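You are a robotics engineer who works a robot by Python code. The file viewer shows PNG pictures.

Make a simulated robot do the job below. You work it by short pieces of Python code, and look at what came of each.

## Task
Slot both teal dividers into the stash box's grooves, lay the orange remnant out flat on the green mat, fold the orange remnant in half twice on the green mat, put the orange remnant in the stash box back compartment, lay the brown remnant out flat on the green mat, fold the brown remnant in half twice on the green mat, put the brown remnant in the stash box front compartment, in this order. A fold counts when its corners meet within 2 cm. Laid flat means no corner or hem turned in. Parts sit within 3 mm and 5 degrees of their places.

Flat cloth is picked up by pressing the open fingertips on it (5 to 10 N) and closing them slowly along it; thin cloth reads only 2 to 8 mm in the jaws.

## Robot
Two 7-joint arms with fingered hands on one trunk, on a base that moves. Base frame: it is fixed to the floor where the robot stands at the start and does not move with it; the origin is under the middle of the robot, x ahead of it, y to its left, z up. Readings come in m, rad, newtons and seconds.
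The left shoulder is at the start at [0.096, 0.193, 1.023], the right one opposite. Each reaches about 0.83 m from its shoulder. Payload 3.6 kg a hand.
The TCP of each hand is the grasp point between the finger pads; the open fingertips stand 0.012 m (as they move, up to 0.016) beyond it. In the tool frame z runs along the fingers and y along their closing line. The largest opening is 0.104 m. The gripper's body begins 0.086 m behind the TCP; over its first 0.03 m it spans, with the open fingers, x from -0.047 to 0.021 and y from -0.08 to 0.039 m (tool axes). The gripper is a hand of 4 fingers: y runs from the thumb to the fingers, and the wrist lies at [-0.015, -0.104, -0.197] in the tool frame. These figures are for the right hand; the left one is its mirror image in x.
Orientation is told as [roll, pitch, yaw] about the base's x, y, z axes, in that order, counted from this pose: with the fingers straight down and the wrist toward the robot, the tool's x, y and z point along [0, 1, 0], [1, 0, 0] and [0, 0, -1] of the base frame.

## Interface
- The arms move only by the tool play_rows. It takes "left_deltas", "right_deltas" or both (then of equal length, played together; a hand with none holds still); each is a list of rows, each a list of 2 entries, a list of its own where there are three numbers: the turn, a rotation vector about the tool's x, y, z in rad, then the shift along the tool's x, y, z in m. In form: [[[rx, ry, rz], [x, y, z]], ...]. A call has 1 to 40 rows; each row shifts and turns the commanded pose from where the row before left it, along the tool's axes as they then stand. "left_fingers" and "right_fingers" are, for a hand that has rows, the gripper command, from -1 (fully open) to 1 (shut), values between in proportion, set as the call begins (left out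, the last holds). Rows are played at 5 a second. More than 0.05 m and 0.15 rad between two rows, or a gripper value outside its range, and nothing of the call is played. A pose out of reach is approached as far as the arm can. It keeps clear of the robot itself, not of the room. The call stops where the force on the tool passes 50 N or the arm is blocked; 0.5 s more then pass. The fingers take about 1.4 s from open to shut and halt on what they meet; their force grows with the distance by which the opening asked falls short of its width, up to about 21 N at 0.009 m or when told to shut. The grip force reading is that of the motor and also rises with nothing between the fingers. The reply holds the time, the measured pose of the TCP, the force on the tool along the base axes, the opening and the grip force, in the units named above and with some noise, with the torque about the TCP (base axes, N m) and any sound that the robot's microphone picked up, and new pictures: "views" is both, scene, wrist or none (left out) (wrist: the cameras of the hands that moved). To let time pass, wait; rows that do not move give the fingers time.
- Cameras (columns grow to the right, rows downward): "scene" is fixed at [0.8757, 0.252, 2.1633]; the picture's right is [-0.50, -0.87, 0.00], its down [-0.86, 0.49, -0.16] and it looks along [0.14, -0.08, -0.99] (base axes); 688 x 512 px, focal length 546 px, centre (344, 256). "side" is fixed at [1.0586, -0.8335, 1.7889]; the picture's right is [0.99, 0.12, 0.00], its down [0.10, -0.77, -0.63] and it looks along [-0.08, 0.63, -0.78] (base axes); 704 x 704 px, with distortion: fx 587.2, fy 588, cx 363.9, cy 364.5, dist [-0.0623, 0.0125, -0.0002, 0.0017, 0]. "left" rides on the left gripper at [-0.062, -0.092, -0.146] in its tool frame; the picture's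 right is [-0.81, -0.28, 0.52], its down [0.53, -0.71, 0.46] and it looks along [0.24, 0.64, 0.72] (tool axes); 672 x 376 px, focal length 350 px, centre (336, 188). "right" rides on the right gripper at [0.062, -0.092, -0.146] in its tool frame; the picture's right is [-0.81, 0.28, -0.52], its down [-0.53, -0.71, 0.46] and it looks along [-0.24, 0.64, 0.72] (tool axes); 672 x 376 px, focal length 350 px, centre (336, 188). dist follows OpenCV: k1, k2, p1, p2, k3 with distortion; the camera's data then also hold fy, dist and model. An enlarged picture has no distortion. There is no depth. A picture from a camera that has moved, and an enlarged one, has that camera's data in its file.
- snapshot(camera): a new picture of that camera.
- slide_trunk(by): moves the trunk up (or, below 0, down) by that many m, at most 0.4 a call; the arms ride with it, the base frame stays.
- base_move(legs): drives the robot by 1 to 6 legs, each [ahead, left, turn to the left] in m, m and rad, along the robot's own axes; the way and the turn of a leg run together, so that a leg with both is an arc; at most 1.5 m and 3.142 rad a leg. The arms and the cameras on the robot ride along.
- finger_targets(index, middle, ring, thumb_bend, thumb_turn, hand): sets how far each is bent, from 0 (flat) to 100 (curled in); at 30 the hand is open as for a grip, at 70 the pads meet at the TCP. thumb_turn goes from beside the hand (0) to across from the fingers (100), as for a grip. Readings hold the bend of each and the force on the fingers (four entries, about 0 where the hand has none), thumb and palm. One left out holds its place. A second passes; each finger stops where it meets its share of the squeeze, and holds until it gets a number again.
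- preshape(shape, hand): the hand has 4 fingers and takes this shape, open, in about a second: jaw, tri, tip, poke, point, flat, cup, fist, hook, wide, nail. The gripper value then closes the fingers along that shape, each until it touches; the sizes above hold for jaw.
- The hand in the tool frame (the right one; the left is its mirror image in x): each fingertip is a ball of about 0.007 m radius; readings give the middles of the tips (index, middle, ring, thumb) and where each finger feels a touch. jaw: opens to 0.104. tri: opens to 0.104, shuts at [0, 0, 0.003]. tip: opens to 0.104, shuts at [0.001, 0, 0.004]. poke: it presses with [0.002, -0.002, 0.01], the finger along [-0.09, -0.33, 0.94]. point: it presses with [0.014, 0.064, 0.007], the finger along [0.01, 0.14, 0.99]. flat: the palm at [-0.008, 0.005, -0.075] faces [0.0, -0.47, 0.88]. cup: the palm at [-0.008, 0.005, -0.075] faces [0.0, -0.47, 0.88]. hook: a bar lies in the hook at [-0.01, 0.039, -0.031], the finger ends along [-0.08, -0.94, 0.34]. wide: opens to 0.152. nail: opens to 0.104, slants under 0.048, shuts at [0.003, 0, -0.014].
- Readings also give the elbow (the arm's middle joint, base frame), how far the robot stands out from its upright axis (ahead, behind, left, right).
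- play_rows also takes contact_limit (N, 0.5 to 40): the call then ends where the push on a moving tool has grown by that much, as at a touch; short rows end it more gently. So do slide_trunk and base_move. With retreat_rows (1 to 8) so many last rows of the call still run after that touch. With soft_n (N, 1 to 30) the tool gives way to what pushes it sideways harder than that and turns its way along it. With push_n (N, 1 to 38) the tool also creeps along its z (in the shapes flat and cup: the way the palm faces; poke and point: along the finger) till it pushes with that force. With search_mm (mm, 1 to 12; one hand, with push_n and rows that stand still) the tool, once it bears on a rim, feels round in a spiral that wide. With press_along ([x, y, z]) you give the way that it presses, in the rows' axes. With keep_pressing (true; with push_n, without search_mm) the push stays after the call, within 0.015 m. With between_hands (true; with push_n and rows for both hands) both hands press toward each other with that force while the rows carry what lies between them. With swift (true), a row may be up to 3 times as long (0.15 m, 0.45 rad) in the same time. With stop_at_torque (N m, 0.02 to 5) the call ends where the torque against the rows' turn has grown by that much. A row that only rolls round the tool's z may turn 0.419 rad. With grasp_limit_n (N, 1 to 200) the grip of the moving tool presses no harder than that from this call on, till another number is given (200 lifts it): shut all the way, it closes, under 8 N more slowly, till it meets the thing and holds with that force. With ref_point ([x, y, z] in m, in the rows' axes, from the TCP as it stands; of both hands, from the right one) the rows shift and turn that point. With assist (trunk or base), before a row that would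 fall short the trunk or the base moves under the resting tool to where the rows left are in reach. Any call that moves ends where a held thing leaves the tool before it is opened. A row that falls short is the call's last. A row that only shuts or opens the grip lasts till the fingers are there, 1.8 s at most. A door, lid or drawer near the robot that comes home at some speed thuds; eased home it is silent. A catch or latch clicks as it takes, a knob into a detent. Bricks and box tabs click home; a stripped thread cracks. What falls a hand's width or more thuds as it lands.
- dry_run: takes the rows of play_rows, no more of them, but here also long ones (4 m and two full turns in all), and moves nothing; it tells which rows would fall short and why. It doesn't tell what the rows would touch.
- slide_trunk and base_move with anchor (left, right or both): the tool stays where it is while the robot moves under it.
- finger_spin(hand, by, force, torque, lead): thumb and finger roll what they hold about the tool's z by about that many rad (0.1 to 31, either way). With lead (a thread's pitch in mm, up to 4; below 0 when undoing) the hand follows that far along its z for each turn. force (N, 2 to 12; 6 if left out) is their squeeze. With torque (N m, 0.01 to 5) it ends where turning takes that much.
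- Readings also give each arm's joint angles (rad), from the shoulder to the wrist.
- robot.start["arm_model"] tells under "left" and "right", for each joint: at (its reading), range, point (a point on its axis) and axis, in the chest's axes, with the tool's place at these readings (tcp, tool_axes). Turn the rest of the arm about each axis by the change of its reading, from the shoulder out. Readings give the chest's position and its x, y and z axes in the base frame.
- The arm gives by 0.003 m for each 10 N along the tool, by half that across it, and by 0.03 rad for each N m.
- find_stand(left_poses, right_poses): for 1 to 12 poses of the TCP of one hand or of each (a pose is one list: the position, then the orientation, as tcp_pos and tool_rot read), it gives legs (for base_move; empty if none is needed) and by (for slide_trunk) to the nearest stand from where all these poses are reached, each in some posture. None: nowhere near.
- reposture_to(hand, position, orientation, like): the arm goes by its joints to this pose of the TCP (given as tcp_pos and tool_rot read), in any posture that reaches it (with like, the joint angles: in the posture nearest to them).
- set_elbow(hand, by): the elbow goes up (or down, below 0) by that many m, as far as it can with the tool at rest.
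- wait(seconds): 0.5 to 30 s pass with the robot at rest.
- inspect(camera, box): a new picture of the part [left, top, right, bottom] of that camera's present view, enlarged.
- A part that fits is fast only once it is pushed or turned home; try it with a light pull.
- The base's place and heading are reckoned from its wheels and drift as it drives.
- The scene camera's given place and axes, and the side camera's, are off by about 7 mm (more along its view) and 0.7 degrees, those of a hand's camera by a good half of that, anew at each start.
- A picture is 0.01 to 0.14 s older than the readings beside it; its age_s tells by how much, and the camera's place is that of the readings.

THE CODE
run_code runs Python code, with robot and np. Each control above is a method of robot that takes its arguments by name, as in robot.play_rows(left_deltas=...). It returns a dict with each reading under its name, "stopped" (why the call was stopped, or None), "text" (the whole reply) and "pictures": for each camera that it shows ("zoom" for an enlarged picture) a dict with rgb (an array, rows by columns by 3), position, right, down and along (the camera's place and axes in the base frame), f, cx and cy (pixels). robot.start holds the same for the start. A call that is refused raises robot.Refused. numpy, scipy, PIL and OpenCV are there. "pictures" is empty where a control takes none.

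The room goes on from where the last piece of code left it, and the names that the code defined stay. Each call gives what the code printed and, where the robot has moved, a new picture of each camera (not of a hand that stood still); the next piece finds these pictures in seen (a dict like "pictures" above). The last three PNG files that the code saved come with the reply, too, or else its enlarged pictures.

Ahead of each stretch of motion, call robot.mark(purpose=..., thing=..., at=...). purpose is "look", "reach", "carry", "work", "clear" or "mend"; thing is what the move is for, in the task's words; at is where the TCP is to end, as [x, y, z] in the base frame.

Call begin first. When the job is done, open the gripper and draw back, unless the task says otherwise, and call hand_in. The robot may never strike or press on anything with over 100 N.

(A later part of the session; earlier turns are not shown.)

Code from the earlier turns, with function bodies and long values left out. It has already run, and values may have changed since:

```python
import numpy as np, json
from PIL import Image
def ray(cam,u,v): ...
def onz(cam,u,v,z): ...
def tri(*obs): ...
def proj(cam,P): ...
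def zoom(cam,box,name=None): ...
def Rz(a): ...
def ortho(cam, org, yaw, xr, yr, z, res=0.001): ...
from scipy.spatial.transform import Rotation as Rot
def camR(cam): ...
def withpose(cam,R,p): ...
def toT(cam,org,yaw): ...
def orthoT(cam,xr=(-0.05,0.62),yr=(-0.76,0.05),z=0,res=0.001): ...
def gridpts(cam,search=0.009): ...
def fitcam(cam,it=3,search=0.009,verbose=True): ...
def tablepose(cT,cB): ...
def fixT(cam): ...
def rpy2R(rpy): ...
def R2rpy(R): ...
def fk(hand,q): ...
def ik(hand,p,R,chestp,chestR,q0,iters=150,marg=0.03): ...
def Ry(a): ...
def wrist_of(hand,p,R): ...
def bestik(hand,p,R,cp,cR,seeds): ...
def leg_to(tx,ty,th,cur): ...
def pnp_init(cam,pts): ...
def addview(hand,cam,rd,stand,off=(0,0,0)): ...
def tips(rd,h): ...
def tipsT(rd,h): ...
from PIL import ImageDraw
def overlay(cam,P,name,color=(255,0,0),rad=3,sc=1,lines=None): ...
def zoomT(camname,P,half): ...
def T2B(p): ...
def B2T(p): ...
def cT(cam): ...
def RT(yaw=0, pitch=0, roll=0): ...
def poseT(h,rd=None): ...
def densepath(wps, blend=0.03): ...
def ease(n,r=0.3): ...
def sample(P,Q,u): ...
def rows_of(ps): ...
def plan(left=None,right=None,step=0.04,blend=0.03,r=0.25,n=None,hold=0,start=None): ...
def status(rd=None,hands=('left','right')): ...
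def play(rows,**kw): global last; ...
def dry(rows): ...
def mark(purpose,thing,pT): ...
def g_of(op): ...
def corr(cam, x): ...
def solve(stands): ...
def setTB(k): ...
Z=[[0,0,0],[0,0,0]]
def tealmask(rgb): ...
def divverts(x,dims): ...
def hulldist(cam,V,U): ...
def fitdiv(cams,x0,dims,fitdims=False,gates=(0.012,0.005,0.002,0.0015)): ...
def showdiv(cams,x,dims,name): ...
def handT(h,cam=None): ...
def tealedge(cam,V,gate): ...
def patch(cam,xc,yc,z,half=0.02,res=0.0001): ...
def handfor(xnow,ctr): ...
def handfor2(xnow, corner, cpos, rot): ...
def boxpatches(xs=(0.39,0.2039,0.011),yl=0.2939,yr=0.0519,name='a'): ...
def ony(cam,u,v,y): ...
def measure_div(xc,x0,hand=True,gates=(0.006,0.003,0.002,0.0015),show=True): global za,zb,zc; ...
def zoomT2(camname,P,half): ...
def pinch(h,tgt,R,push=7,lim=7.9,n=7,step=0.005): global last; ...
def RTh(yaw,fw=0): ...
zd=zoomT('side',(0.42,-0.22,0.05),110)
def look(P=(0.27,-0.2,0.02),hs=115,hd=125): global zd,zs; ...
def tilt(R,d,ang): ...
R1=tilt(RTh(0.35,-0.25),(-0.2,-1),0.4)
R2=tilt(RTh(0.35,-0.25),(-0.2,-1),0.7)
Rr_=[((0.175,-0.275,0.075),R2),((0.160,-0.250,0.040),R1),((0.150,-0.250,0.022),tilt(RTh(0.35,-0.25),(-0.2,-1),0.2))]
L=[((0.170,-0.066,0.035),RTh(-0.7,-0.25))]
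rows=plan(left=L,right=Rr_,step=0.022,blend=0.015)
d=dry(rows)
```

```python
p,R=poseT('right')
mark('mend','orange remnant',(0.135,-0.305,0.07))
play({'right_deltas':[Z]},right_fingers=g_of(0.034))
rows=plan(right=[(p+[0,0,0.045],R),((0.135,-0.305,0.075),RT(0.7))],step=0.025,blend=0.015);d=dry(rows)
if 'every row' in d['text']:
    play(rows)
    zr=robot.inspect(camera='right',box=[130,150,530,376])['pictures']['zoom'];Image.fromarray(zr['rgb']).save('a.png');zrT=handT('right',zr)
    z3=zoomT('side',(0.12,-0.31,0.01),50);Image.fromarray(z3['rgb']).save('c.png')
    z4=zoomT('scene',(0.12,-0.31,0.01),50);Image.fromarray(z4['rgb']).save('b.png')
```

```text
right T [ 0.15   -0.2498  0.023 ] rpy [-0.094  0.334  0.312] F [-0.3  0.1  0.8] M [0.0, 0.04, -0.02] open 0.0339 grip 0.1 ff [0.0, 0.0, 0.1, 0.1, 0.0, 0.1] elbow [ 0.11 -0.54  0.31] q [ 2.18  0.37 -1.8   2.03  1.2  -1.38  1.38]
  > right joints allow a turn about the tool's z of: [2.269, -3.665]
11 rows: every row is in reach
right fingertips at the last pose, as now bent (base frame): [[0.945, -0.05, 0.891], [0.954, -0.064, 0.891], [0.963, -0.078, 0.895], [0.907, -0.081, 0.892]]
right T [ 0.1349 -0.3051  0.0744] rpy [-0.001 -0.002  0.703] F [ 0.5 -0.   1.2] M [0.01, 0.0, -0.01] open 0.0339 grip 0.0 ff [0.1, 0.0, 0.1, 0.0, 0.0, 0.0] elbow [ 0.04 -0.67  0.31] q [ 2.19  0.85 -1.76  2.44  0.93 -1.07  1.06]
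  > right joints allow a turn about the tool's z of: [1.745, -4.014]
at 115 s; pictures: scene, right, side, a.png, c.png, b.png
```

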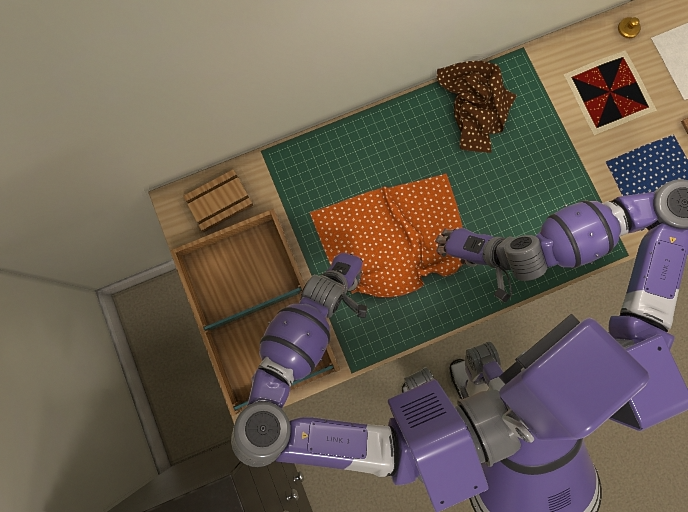

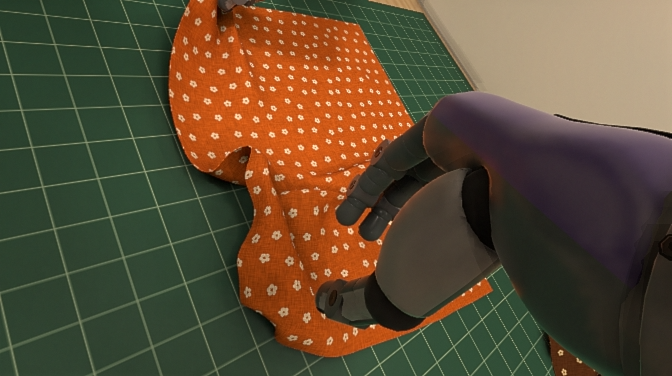

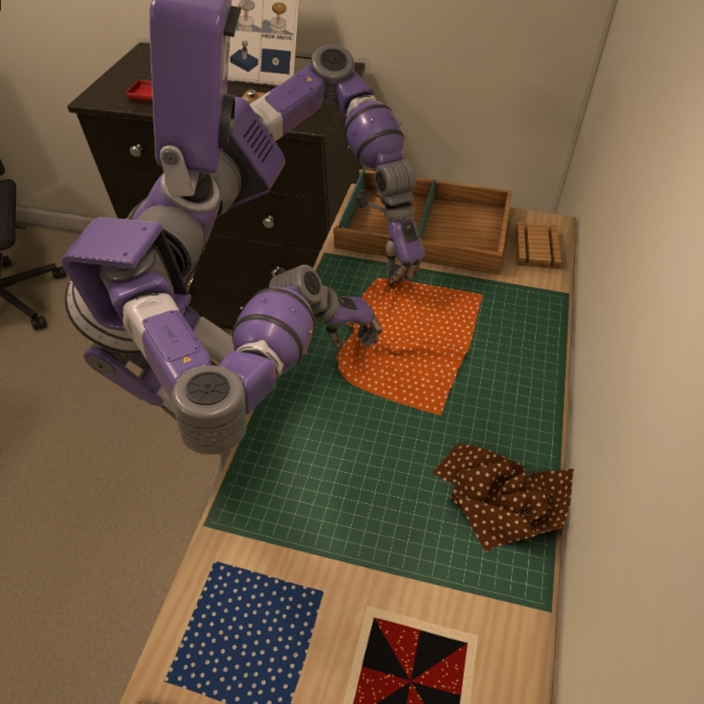

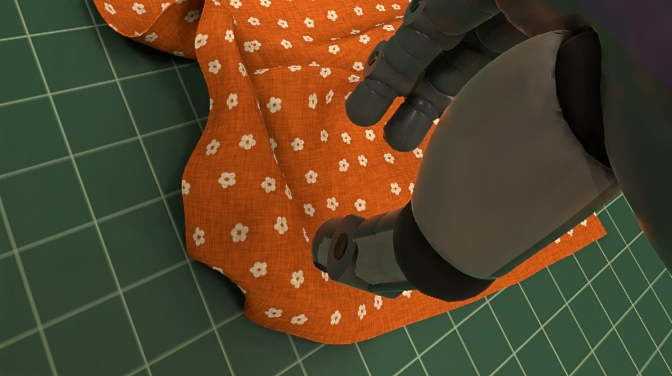

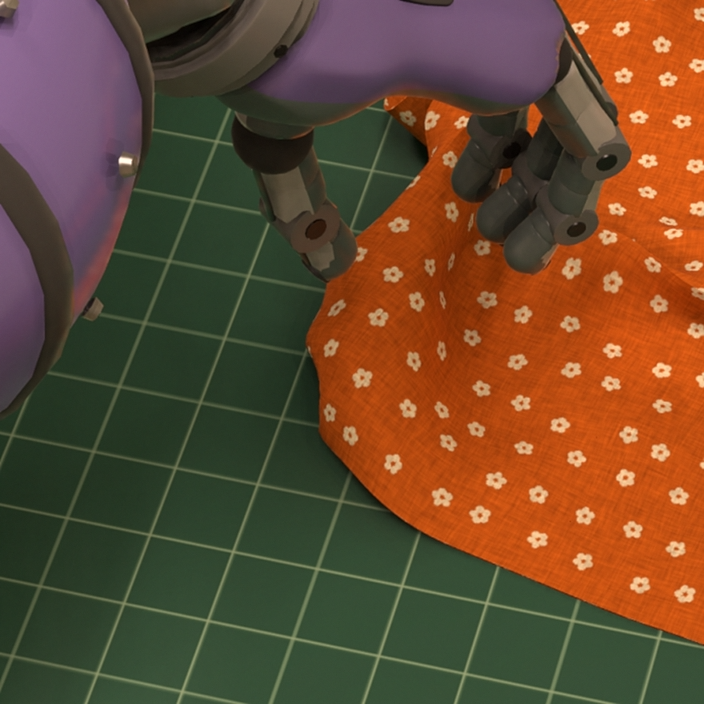

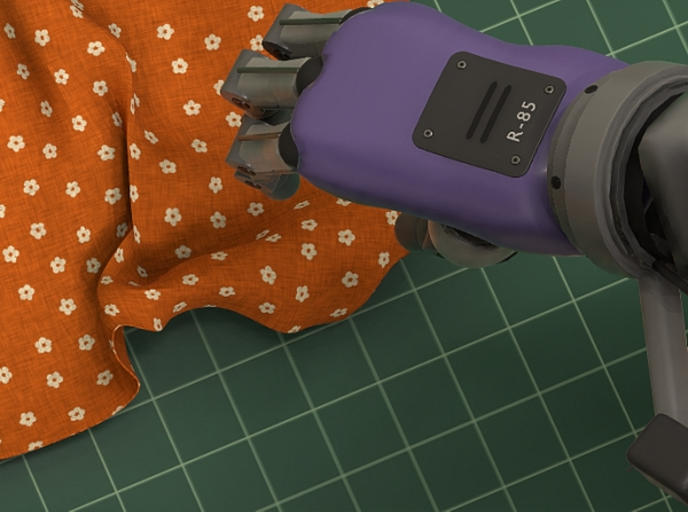

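```python
print(tri((zrT,187,258),(z3,307,345),(z4,352,313)),tri((zrT,245,318),(z3,320,432)))
for a,b in [((239,232),(379,317)),((258,269),(362,378)),((297,278),(408,409)),((227,180),(393,274))]: print(tri((zrT,*a),(z3,*b)))
def grid_on(cam,name,xr,yr,z=0.0,res=0.0005,P=None):
    im=Image.fromarray(orthoT(cam,xr,yr,z,res));d=ImageDraw.Draw(im)
    for x in np.arange(np.ceil(xr[0]/0.05)*0.05,xr[1],0.05):
        r=(xr[1]-x)/res;d.line([(0,r),(8,r)],fill=(255,255,0));d.text((10,r-5),'%.2f'%x,fill=(255,255,0))
    for y in np.arange(np.ceil(yr[0]/0.05)*0.05,yr[1],0.05):
        c=(yr[1]-y)/res;d.line([(c,0),(c,8)],fill=(255,255,0));d.text((c-12,10),'%.2f'%y,fill=(255,255,0))
    for p in (P if P is not None else []):
        c,r=(yr[1]-p[1])/res,(xr[1]-p[0])/res;d.ellipse([c-4,r-4,c+4,r+4],outline=(0,255,255))
    if name: im.save(name+'.png')
    return im
a=grid_on(zrT,None,(0.04,0.24),(-0.42,-0.2),0.003);b=grid_on(z3,None,(0.04,0.24),(-0.42,-0.2),0.003)
Image.fromarray(np.concatenate([np.array(a),np.array(b)],1)).save('a.png')
```

```text
(array([ 0.1013, -0.3042,  0.0028]), [0.0022, 0.0009, 0.0019]) (array([ 0.1133, -0.3317, -0.0016]), [0.0006, 0.0006])
(array([ 0.1203, -0.3002,  0.0136]), [0.0044, 0.0044])
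(array([ 0.1218, -0.3173,  0.0082]), [0.0016, 0.0016])
(array([ 0.137 , -0.3261,  0.0074]), [0.0031, 0.0031])
(array([ 0.1216, -0.282 ,  0.0147]), [0.0022, 0.0022])
at 115 s; pictures: a.png
```

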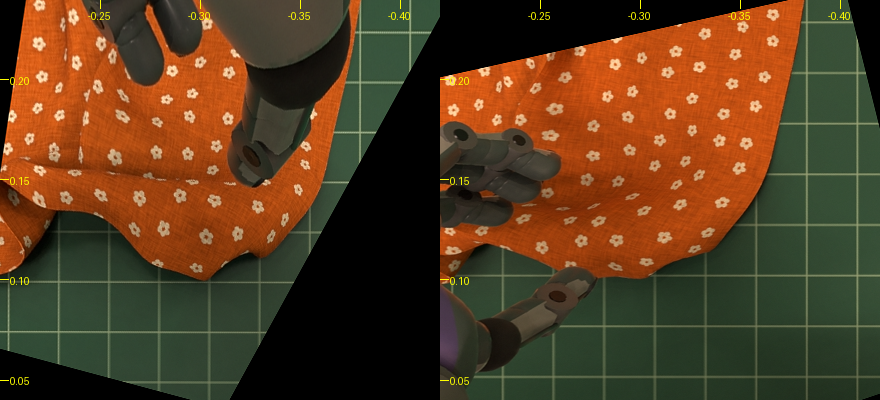

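```python
zq=robot.inspect(camera='right',box=[215,255,395,365])['pictures']['zoom'];Image.fromarray(zq['rgb']).resize((1344,752),Image.BICUBIC).save('a.png')
zq2=zoomT('side',(0.12,-0.325,0.005),22);Image.fromarray(zq2['rgb']).save('b.png')
zs=zoomT('scene',(0.23,-0.2,0.0),115);grid_on(zs,'c',(0.03,0.43),(-0.45,0.03),0.002)
```

```text
at 115 s; pictures: a.png, b.png, c.png
```

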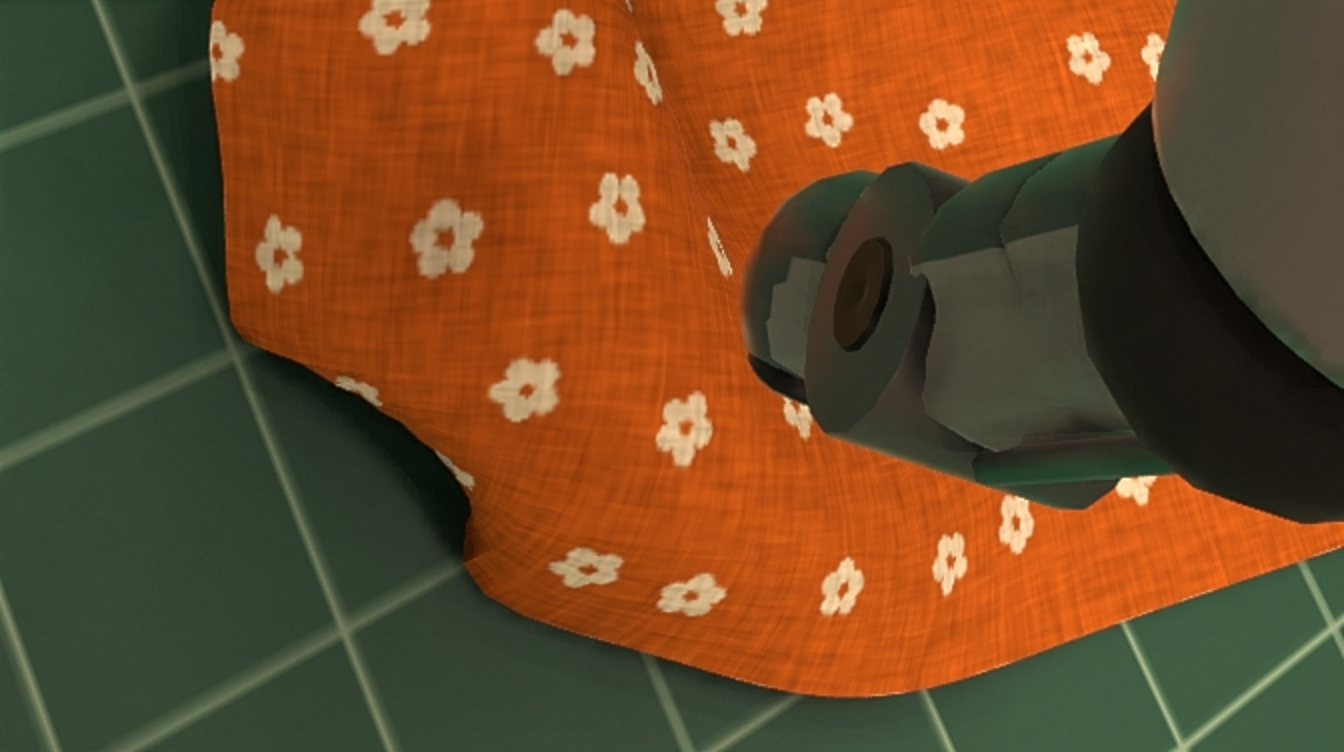

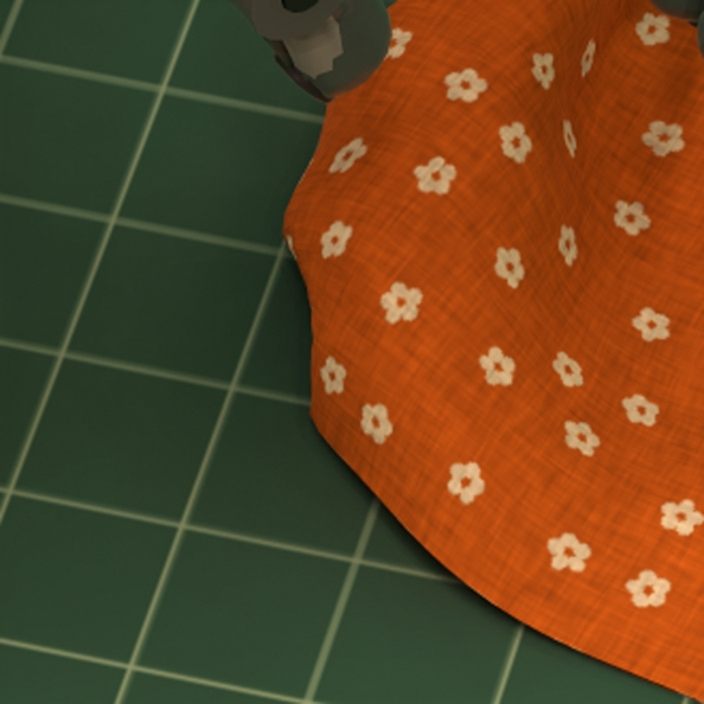

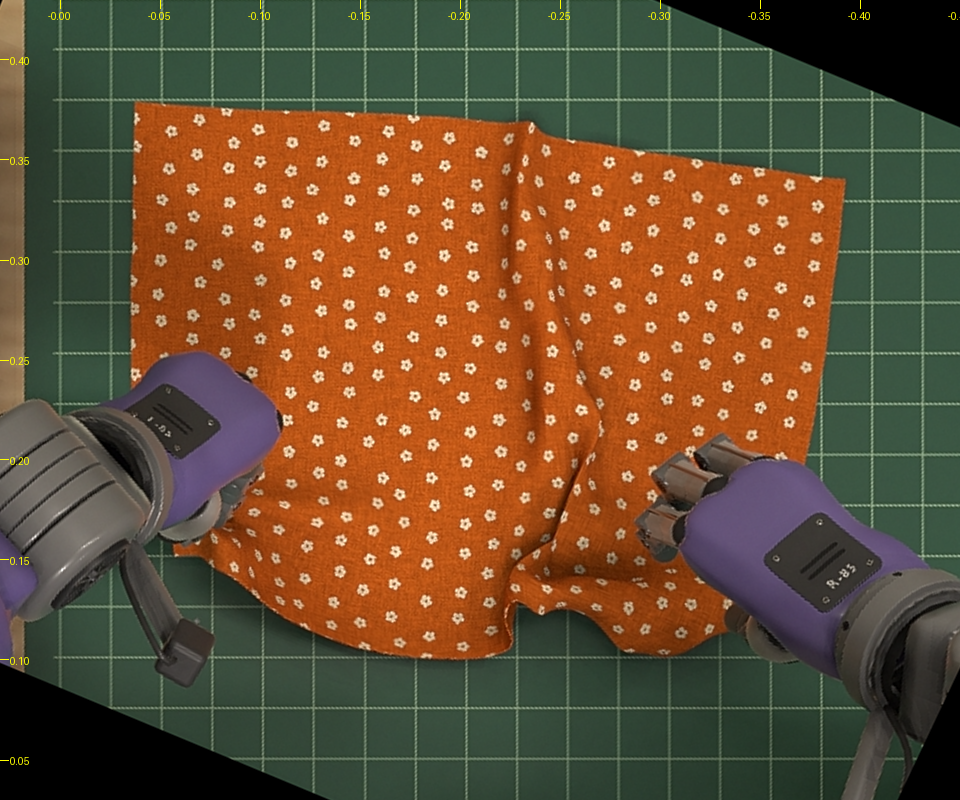

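```python
RCp=RT(0.6);th=np.array([0.125,-0.310,0]);tC=th+0.0225*RCp[:,1]
mark('mend','orange remnant',(tC[0],tC[1],0.012))
rows=plan(right=[((tC[0],tC[1],0.05),RCp),((tC[0],tC[1],0.028),RCp)],step=0.02,blend=0.01);d=dry(rows)
if 'every row' in d['text']:
    play(rows,right_fingers=g_of(0.030))
    pinch('right',tC,RCp)
    zq=robot.inspect(camera='right',box=[215,200,455,335])['pictures']['zoom'];Image.fromarray(zq['rgb']).save('a.png')
    zq2=zoomT('side',(0.14,-0.31,0.005),36);Image.fromarray(zq2['rgb']).save('b.png')
```

```text
4 rows: every row is in reach
right fingertips at the last pose, as now bent (base frame): [[0.956, -0.045, 0.845], [0.964, -0.06, 0.845], [0.971, -0.075, 0.849], [0.915, -0.072, 0.846]]
right T [ 0.1432 -0.2971  0.029 ] rpy [-0.001 -0.002  0.595] F [ 0.1 -0.6  0.3] M [0.03, 0.01, -0.01] open 0.0317 grip 0.0 ff [0.0, 0.0, 0.0, 0.0, 0.0, 0.1] elbow [ 0.05 -0.65  0.28] q [ 2.07  0.78 -1.82  2.39  0.72 -1.12  1.24]
  > right joints allow a turn about the tool's z of: [1.745, -4.014]
STOPPED: stopped in row 6 (right hand): the force on the tool changed by as much as was asked; the commanded pose now lies on the row's line, as far along as the tool got
right T [ 0.1429 -0.2967  0.0114] rpy [-0.001 -0.002  0.601] F [-0.4  0.5  2. ] M [0.0, 0.02, 0.02] open 0.0317 grip 0.0 ff [0.1, 0.1, 0.0, 0.0, 0.1, 0.0] elbow [ 0.05 -0.65  0.27] q [ 2.03  0.77 -1.83  2.37  0.67 -1.11  1.23]
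  > right joints allow a turn about the tool's z of: [1.745, -0.698]
  > stopped in row 6 (right hand): the force on the tool changed by as much as was asked; the commanded pose now lies on the row's line, as far along as the tool got
right T [ 0.1424 -0.297   0.013 ] rpy [-0.001 -0.002  0.601] F [-1.5 -0.1  6.2] M [-0.03, 0.03, -0.01] open 0.0002 grip 8.0 ff [0.0, 0.0, 0.0, 0.1, 0.0, 0.1] elbow [ 0.05 -0.65  0.26] q [ 2.03  0.77 -1.83  2.37  0.67 -1.11  1.23]
  > right joints allow a turn about the tool's z of: [1.745, -0.698]
[[0.0076, 0.0036, 0.0055], [-0.0109, 0.0003, 0.0041], [-0.0275, -0.0003, 0.0002], [-0.0013, -0.01, 0.0039]] 119.6
at 120 s; pictures: scene, right, side, a.png, b.png
```

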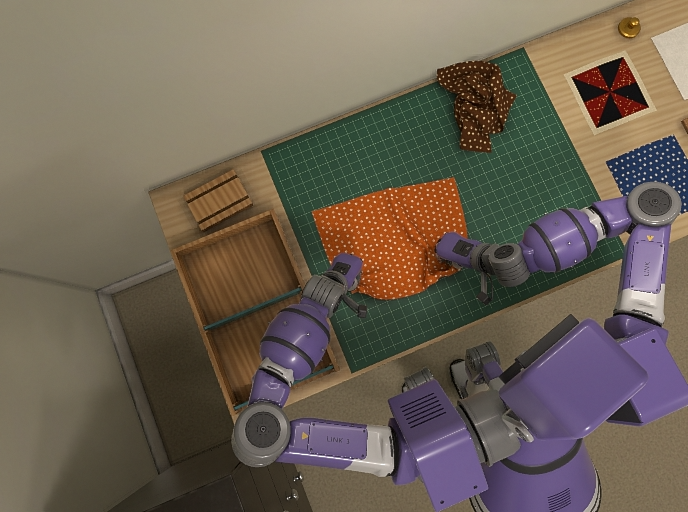

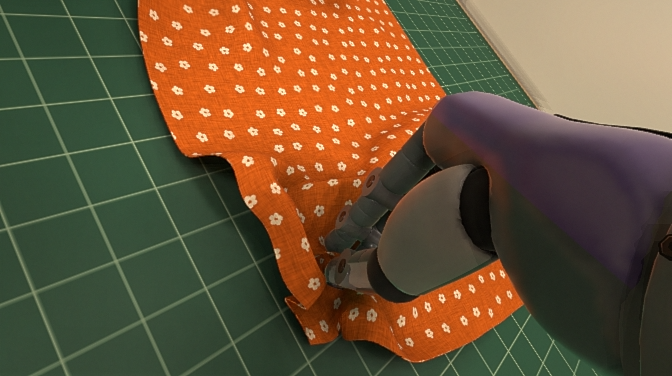

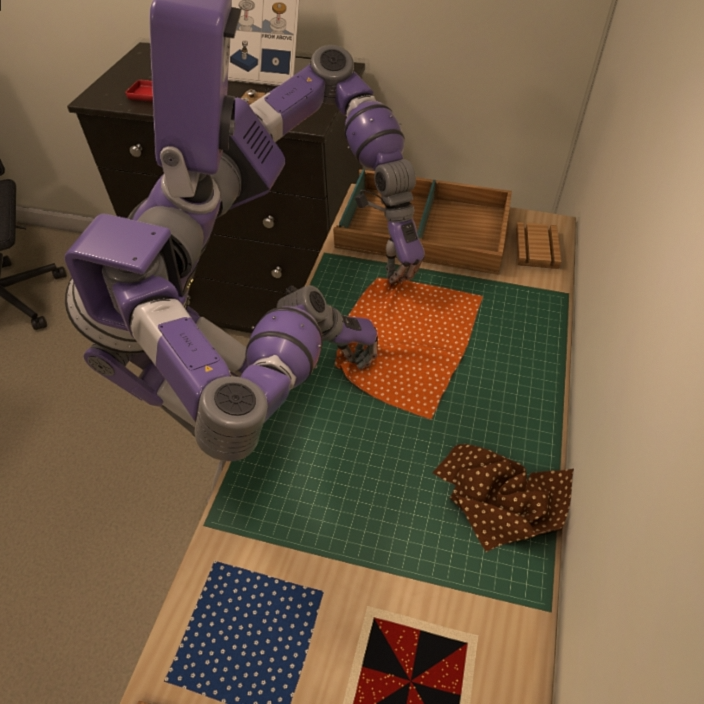

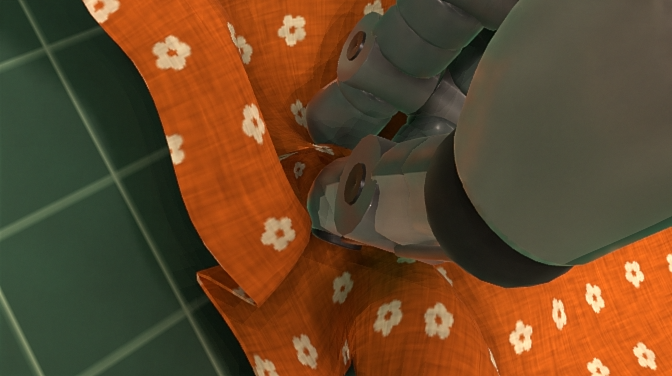

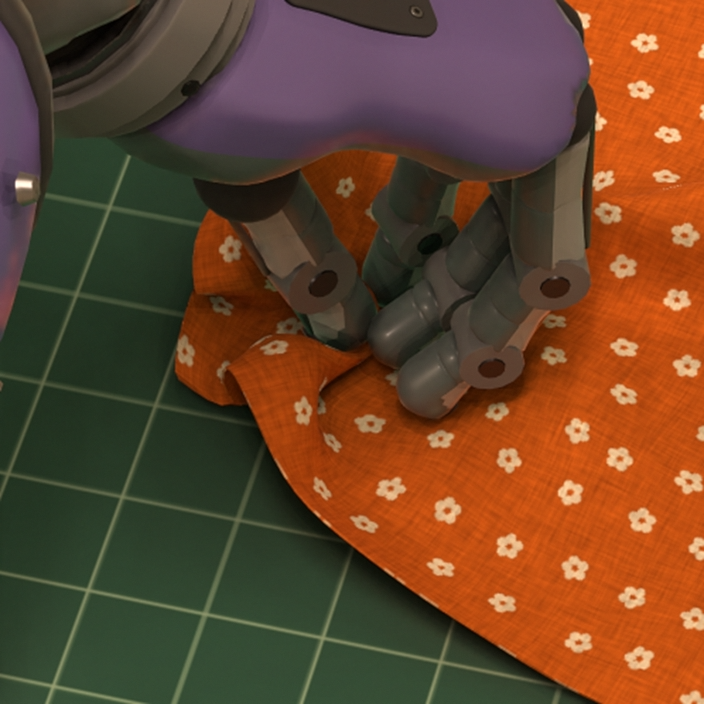

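```python
pl,Rl=poseT('left');pr,Rr=poseT('right')
L=[((0.20,-0.062,0.09),RTh(-0.7,-0.15)),((0.32,-0.06,0.21),RTh(-0.7,0.0)),((0.43,-0.06,0.265),RTh(-0.7,0.15))]
Rr_=[((0.17,-0.318,0.07),RTh(0.6,-0.15)),((0.32,-0.340,0.21),RTh(0.6,0.0)),((0.43,-0.342,0.265),RTh(0.6,0.15))]
rows=plan(left=L,right=Rr_,step=0.026,blend=0.03);d=dry(rows)
if 'every row' in d['text']:
    mark('mend','orange remnant',Rr_[-1][0])
    play(rows,grasp_limit_n=12);look((0.42,-0.2,0.15))
    zq=robot.inspect(camera='right',box=[170,170,540,376])['pictures']['zoom'];Image.fromarray(zq['rgb']).save('c.png')
```

```text
19 rows: every row is in reach
left fingertips at the last pose, as now bent (base frame): [[1.251, 0.13, 1.081], [1.261, 0.144, 1.083], [1.271, 0.157, 1.087], [1.247, 0.142, 1.081]]
right fingertips at the last pose, as now bent (base frame): [[1.219, -0.135, 1.077], [1.223, -0.152, 1.078], [1.23, -0.167, 1.084], [1.21, -0.148, 1.076]]
left T [ 0.4295 -0.0601  0.2666] rpy [ 0.097 -0.111 -0.703] F [-0.3  0.1 -1.4] M [-0.03, 0.02, 0.02] open 0.0002 grip 12.2 ff [0.0, 0.0, 0.1, 0.1, 0.1, 0.0] elbow [0.05 0.1  0.41] q [-0.52  2.51  1.14  1.06  2.18 -0.92 -0.43]
right T [ 0.4307 -0.3416  0.2611] rpy [-0.083 -0.118  0.603] F [-0.4 -0.8 -0.3] M [-0.02, -0.01, -0.03] open 0.0002 grip 12.1 ff [0.0, 0.1, 0.0, 0.0, 0.0, 0.0] elbow [ 0.09 -0.57  0.37] q [ 2.39  0.48 -1.54  1.15  1.58 -1.05  0.09]
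  > left joints allow a turn about the tool's z of: [0.175, -1.047]
  > right joints allow a turn about the tool's z of: [1.745, -0.698]
at 125 s; pictures: scene, right, left, side, a.png, b.png, c.png
```

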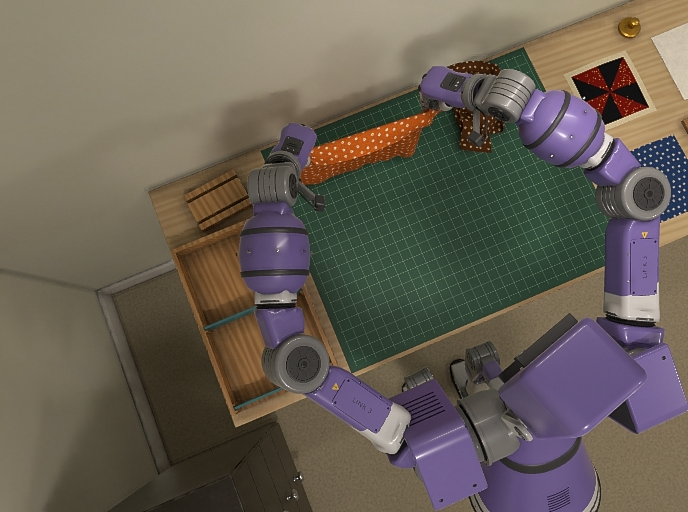

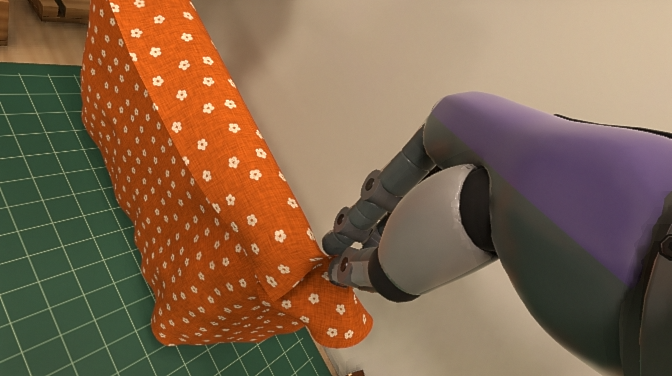

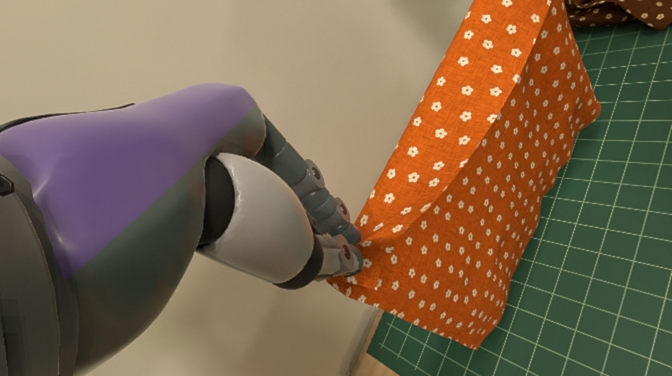

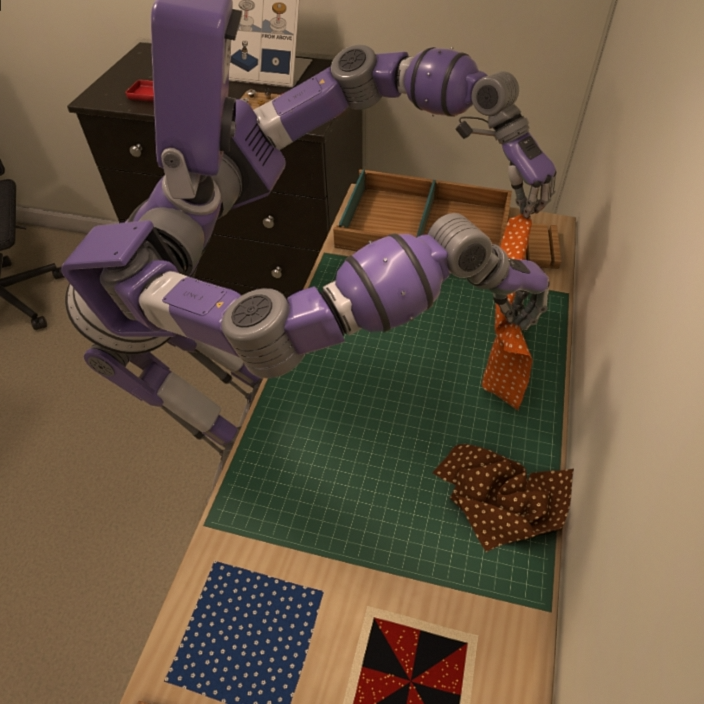

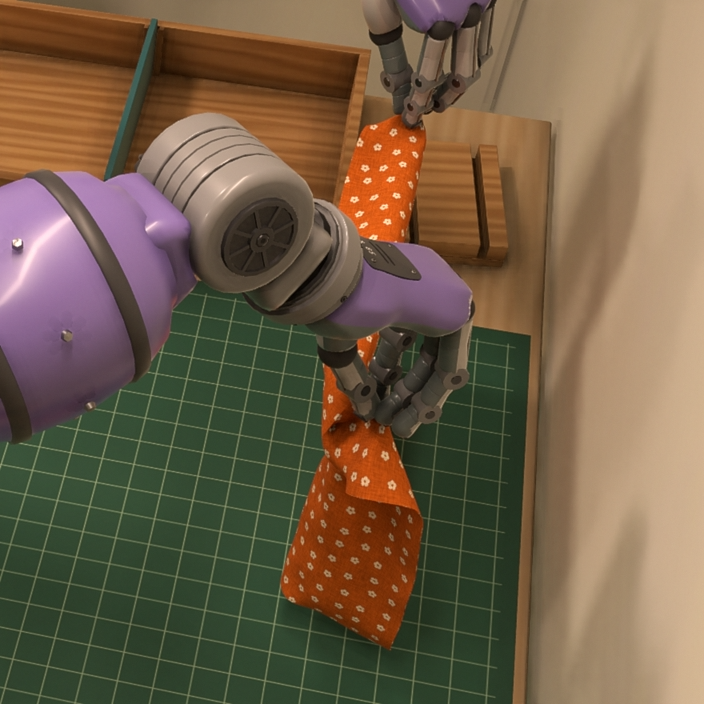

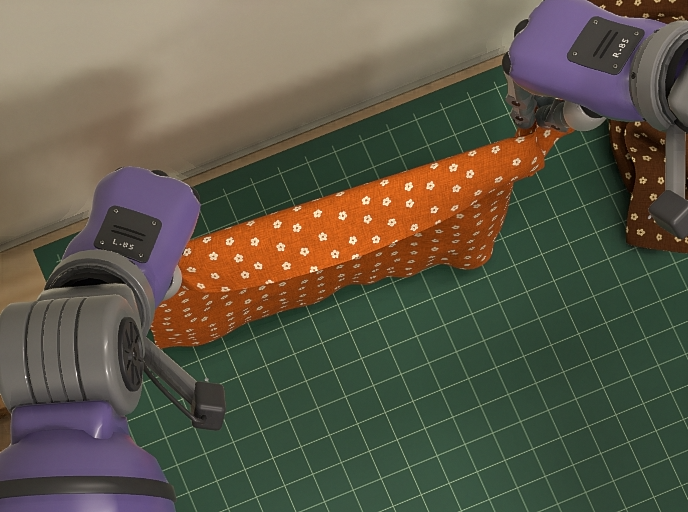

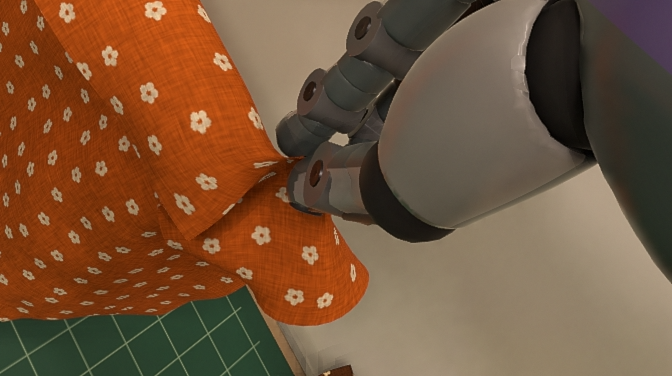

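```python
RL1=tilt(RT(-0.7),(-1,0.2),0.55);RR1=tilt(RT(0.6),(-1,-0.7),0.75)
L=[((0.41,-0.06,0.225),RTh(-0.7,0.05)),((0.30,-0.06,0.14),tilt(RT(-0.7),(-1,0.2),0.3)),((0.212,-0.06,0.075),RL1)]
Rr_=[((0.42,-0.342,0.215),RTh(0.6,0.05)),((0.315,-0.342,0.135),tilt(RT(0.6),(-1,-0.7),0.4)),((0.225,-0.342,0.075),RR1)]
rows=plan(left=L,right=Rr_,step=0.024,blend=0.03);d=dry(rows)
if 'every row' in d['text']:
    mark('work','orange remnant',Rr_[-1][0])
    play(rows);look((0.27,-0.2,0.02))
    zq=robot.inspect(camera='right',box=[170,170,540,376])['pictures']['zoom'];Image.fromarray(zq['rgb']).save('c.png')
```

```text
16 rows: every row is in reach
left fingertips at the last pose, as now bent (base frame): [[1.032, 0.158, 0.889], [1.042, 0.172, 0.887], [1.053, 0.184, 0.887], [1.029, 0.169, 0.894]]
right fingertips at the last pose, as now bent (base frame): [[1.011, -0.111, 0.89], [1.017, -0.129, 0.895], [1.027, -0.142, 0.895], [1.008, -0.123, 0.899]]
left T [ 0.2128 -0.0596  0.0735] rpy [-0.286  0.471 -0.768] F [ 0.3 -1.5 -0.7] M [-0.01, 0.0, 0.01] open 0.0002 grip 11.6 ff [0.1, 0.1, 0.0, 0.0, 0.0, 0.1] elbow [0.03 0.15 0.38] q [-0.58  2.32  0.88  1.66  2.14 -1.06 -0.06]
right T [ 0.2269 -0.3425  0.0749] rpy [-0.02   0.747  0.59 ] F [-0.3  1.5  0. ] M [-0.02, 0.03, -0.06] open 0.0002 grip 11.8 ff [0.0, 0.1, 0.0, 0.1, 0.0, 0.1] elbow [ 0.11 -0.55  0.33] q [ 2.25  0.4  -1.79  1.45  1.74 -1.52  0.43]
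  > left joints allow a turn about the tool's z of: [1.222, -1.571]
  > right joints allow a turn about the tool's z of: [1.92, -1.396]
at 129 s; pictures: scene, right, left, side, a.png, b.png, c.png
```

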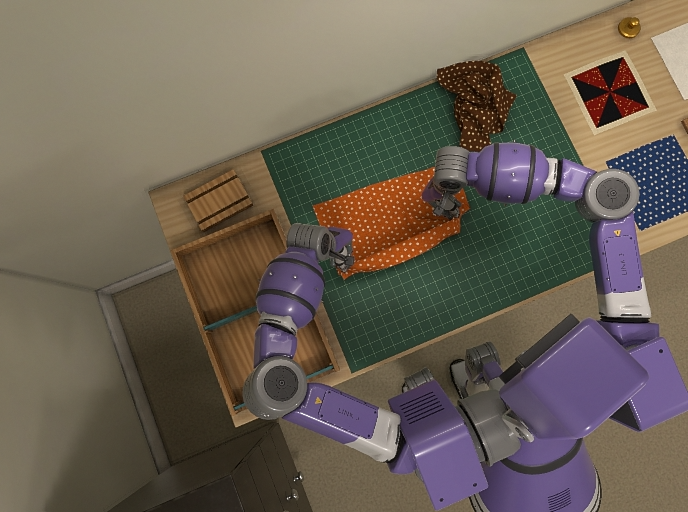

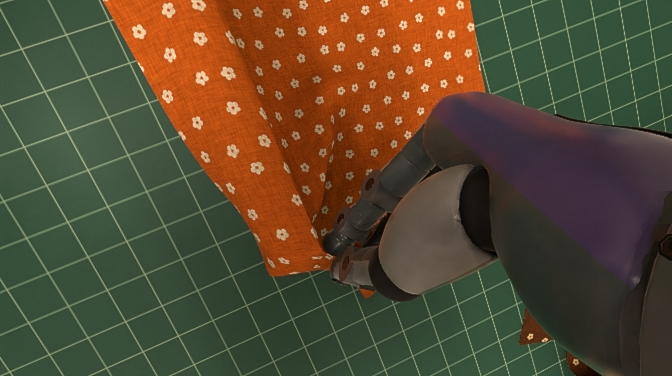

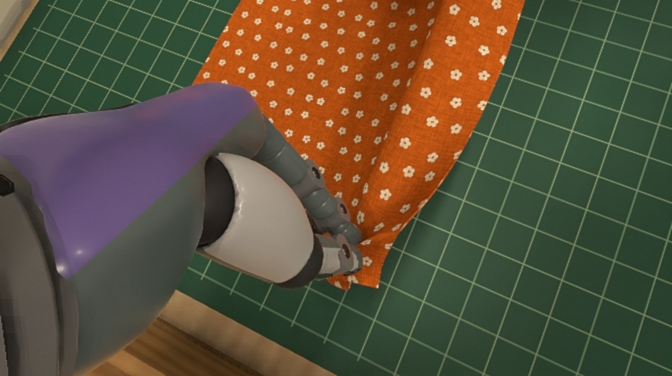

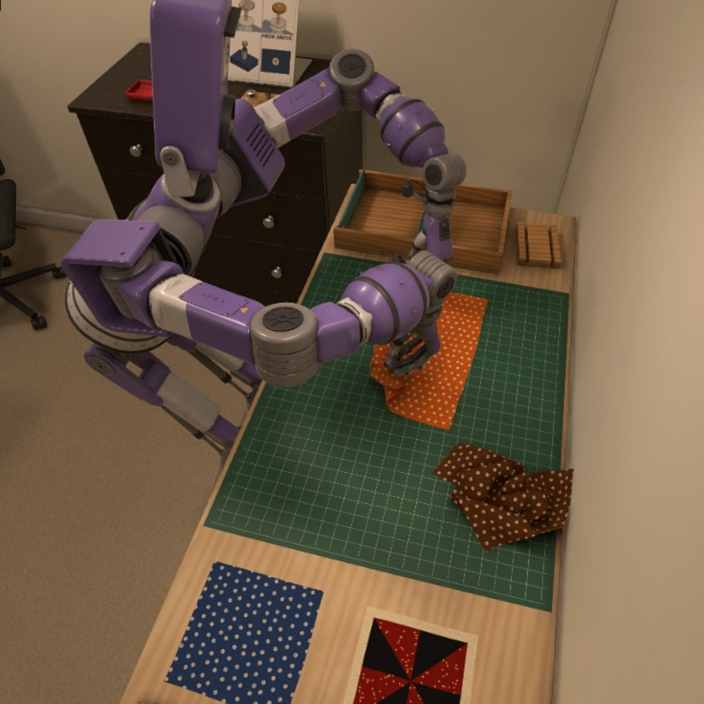

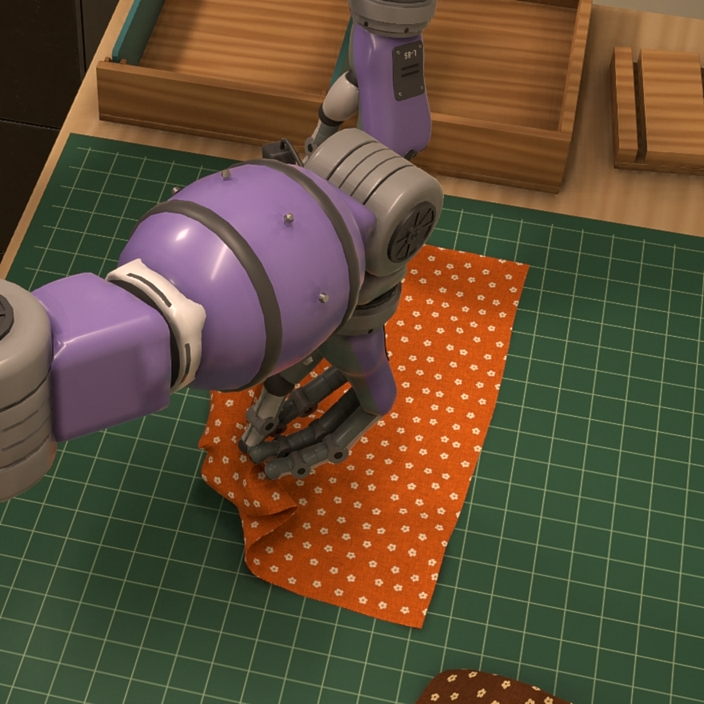

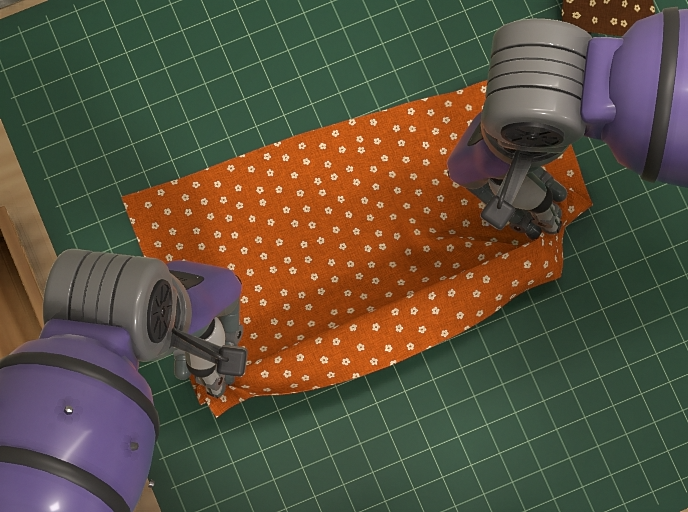

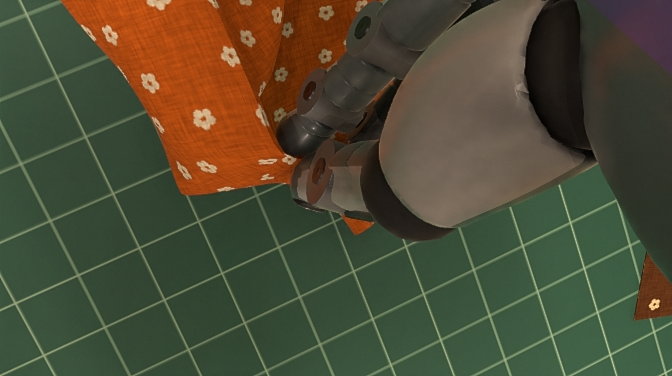

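```python
z3=zoomT('side',(0.21,-0.36,0.04),36);Image.fromarray(z3['rgb']).save('b.png')
z4=zoomT('scene',(0.20,-0.36,0.04),36);Image.fromarray(z4['rgb']).save('a.png')
print('B',onz(zd,423,628,0.002),'D',onz(zd,529,265,0.002))
zl=robot.inspect(camera='left',box=[420,0,600,100])['pictures']['zoom'];Image.fromarray(zl['rgb']).save('c.png')
```

```text
B [ 0.3635 -0.4212  0.002 ] D [ 0.3928 -0.0516  0.002 ]
at 129 s; pictures: b.png, a.png, c.png
```

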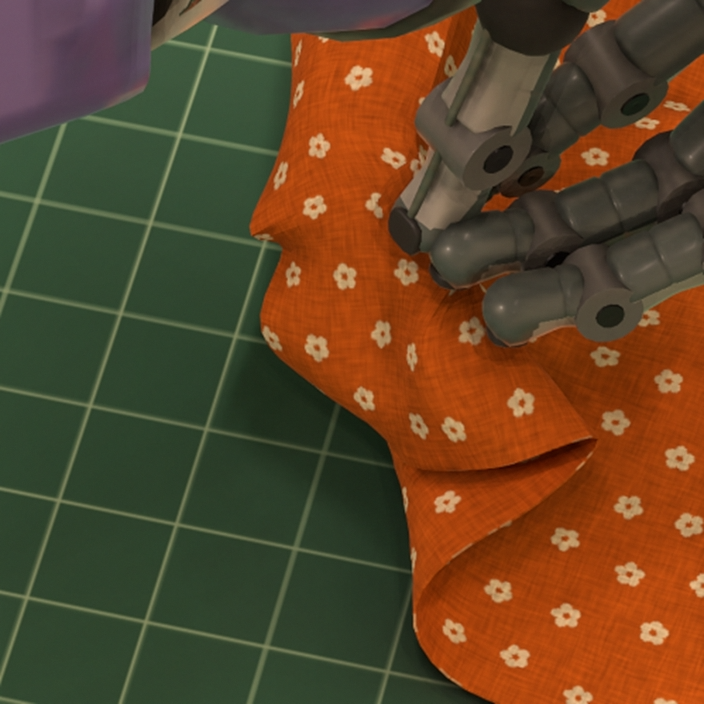

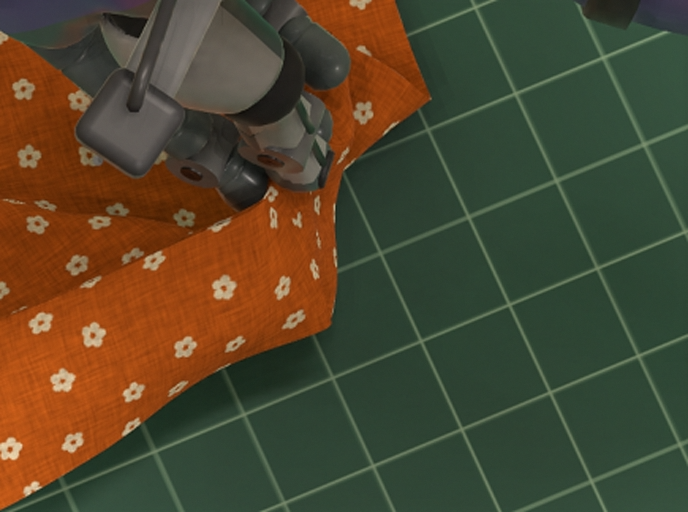

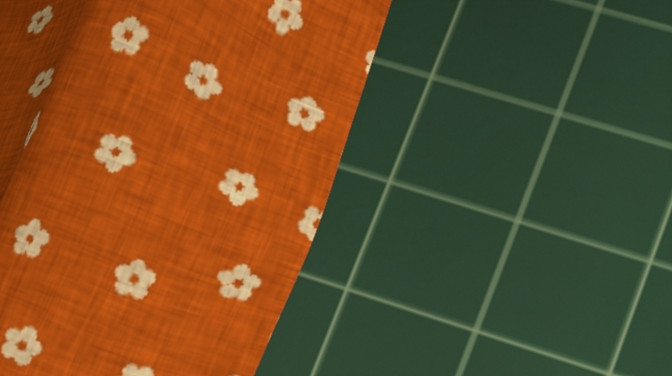

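```python
L=[((0.195,-0.062,0.05),RL1),((0.192,-0.062,0.035),tilt(RT(-0.7),(-1,0.2),0.4))]
Rr_=[((0.222,-0.335,0.05),RR1),((0.228,-0.318,0.022),tilt(RT(0.6),(-1,-0.7),0.45))]
rows=plan(left=L,right=Rr_,step=0.02,blend=0.015);d=dry(rows)
if 'every row' in d['text']:
    mark('mend','orange remnant',Rr_[-1][0])
    play(rows)
    z3=zoomT('side',(0.18,-0.36,0.01),45);i1=z3['rgb']
    play({'right_deltas':[Z]},right_fingers=g_of(0.034))
    p,R=poseT('right')
    play(plan(right=[(p+[0,0,0.04],R),((0.19,-0.355,0.08),RT(0.7))],step=0.028,blend=0.015))
    zr=robot.inspect(camera='right',box=[130,150,530,376])['pictures']['zoom'];Image.fromarray(zr['rgb']).save('a.png');zrT=handT('right',zr)
    z3=zoomT('side',(0.18,-0.36,0.01),45);Image.fromarray(np.concatenate([i1,z3['rgb']],1)).save('c.png')
    zs=zoomT('scene',(0.25,-0.23,0.0),115);grid_on(zs,'b',(0.05,0.45),(-0.48,0.0),0.002)
```

```text
8 rows: every row is in reach
left fingertips at the last pose, as now bent (base frame): [[1.012, 0.157, 0.851], [1.022, 0.172, 0.85], [1.033, 0.184, 0.85], [1.008, 0.168, 0.856]]
right fingertips at the last pose, as now bent (base frame): [[1.016, -0.086, 0.838], [1.019, -0.104, 0.842], [1.031, -0.117, 0.843], [1.012, -0.098, 0.843]]
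left T [ 0.1923 -0.0613  0.036 ] rpy [-0.203  0.352 -0.736] F [-0.  -0.7  0.8] M [0.0, 0.04, -0.01] open 0.0002 grip 12.0 ff [0.0, 0.0, 0.1, 0.0, 0.1, 0.0] elbow [0.   0.17 0.37] q [-0.55  2.21  0.8   1.88  1.93 -0.83  0.06]
right T [ 0.2298 -0.317   0.0213] rpy [0.004 0.452 0.607] F [-0.   0.4 -0.3] M [0.0, -0.02, 0.02] open 0.0002 grip 11.9 ff [0.0, 0.0, 0.0, 0.1, 0.0, 0.1] elbow [ 0.1  -0.59  0.31] q [ 2.2   0.52 -1.82  1.72  1.49 -1.18  0.62]
  > left joints allow a turn about the tool's z of: [1.571, -1.92]
  > right joints allow a turn about the tool's z of: [2.269, -1.745]
right T [ 0.2298 -0.3172  0.0215] rpy [0.004 0.452 0.607] F [-0.2  0.1  0.2] M [-0.01, 0.01, -0.01] open 0.032 grip 0.1 ff [0.0, 0.0, 0.1, 0.1, 0.0, 0.1] elbow [ 0.1  -0.59  0.31] q [ 2.2   0.52 -1.82  1.72  1.49 -1.18  0.62]
  > right joints allow a turn about the tool's z of: [2.269, -1.745]
right T [ 0.188  -0.3549  0.0803] rpy [-0.003 -0.004  0.698] F [ 0.1 -0.1 -0.3] M [0.02, -0.01, -0.04] open 0.0328 grip 0.1 ff [0.0, 0.0, 0.0, 0.1, 0.0, 0.0] elbow [ 0.01 -0.7   0.31] q [ 2.23  0.99 -1.76  2.28  1.11 -0.94  0.75]
  > right joints allow a turn about the tool's z of: [2.269, -3.665]
at 135 s; pictures: scene, right, left, side, a.png, c.png, b.png
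```

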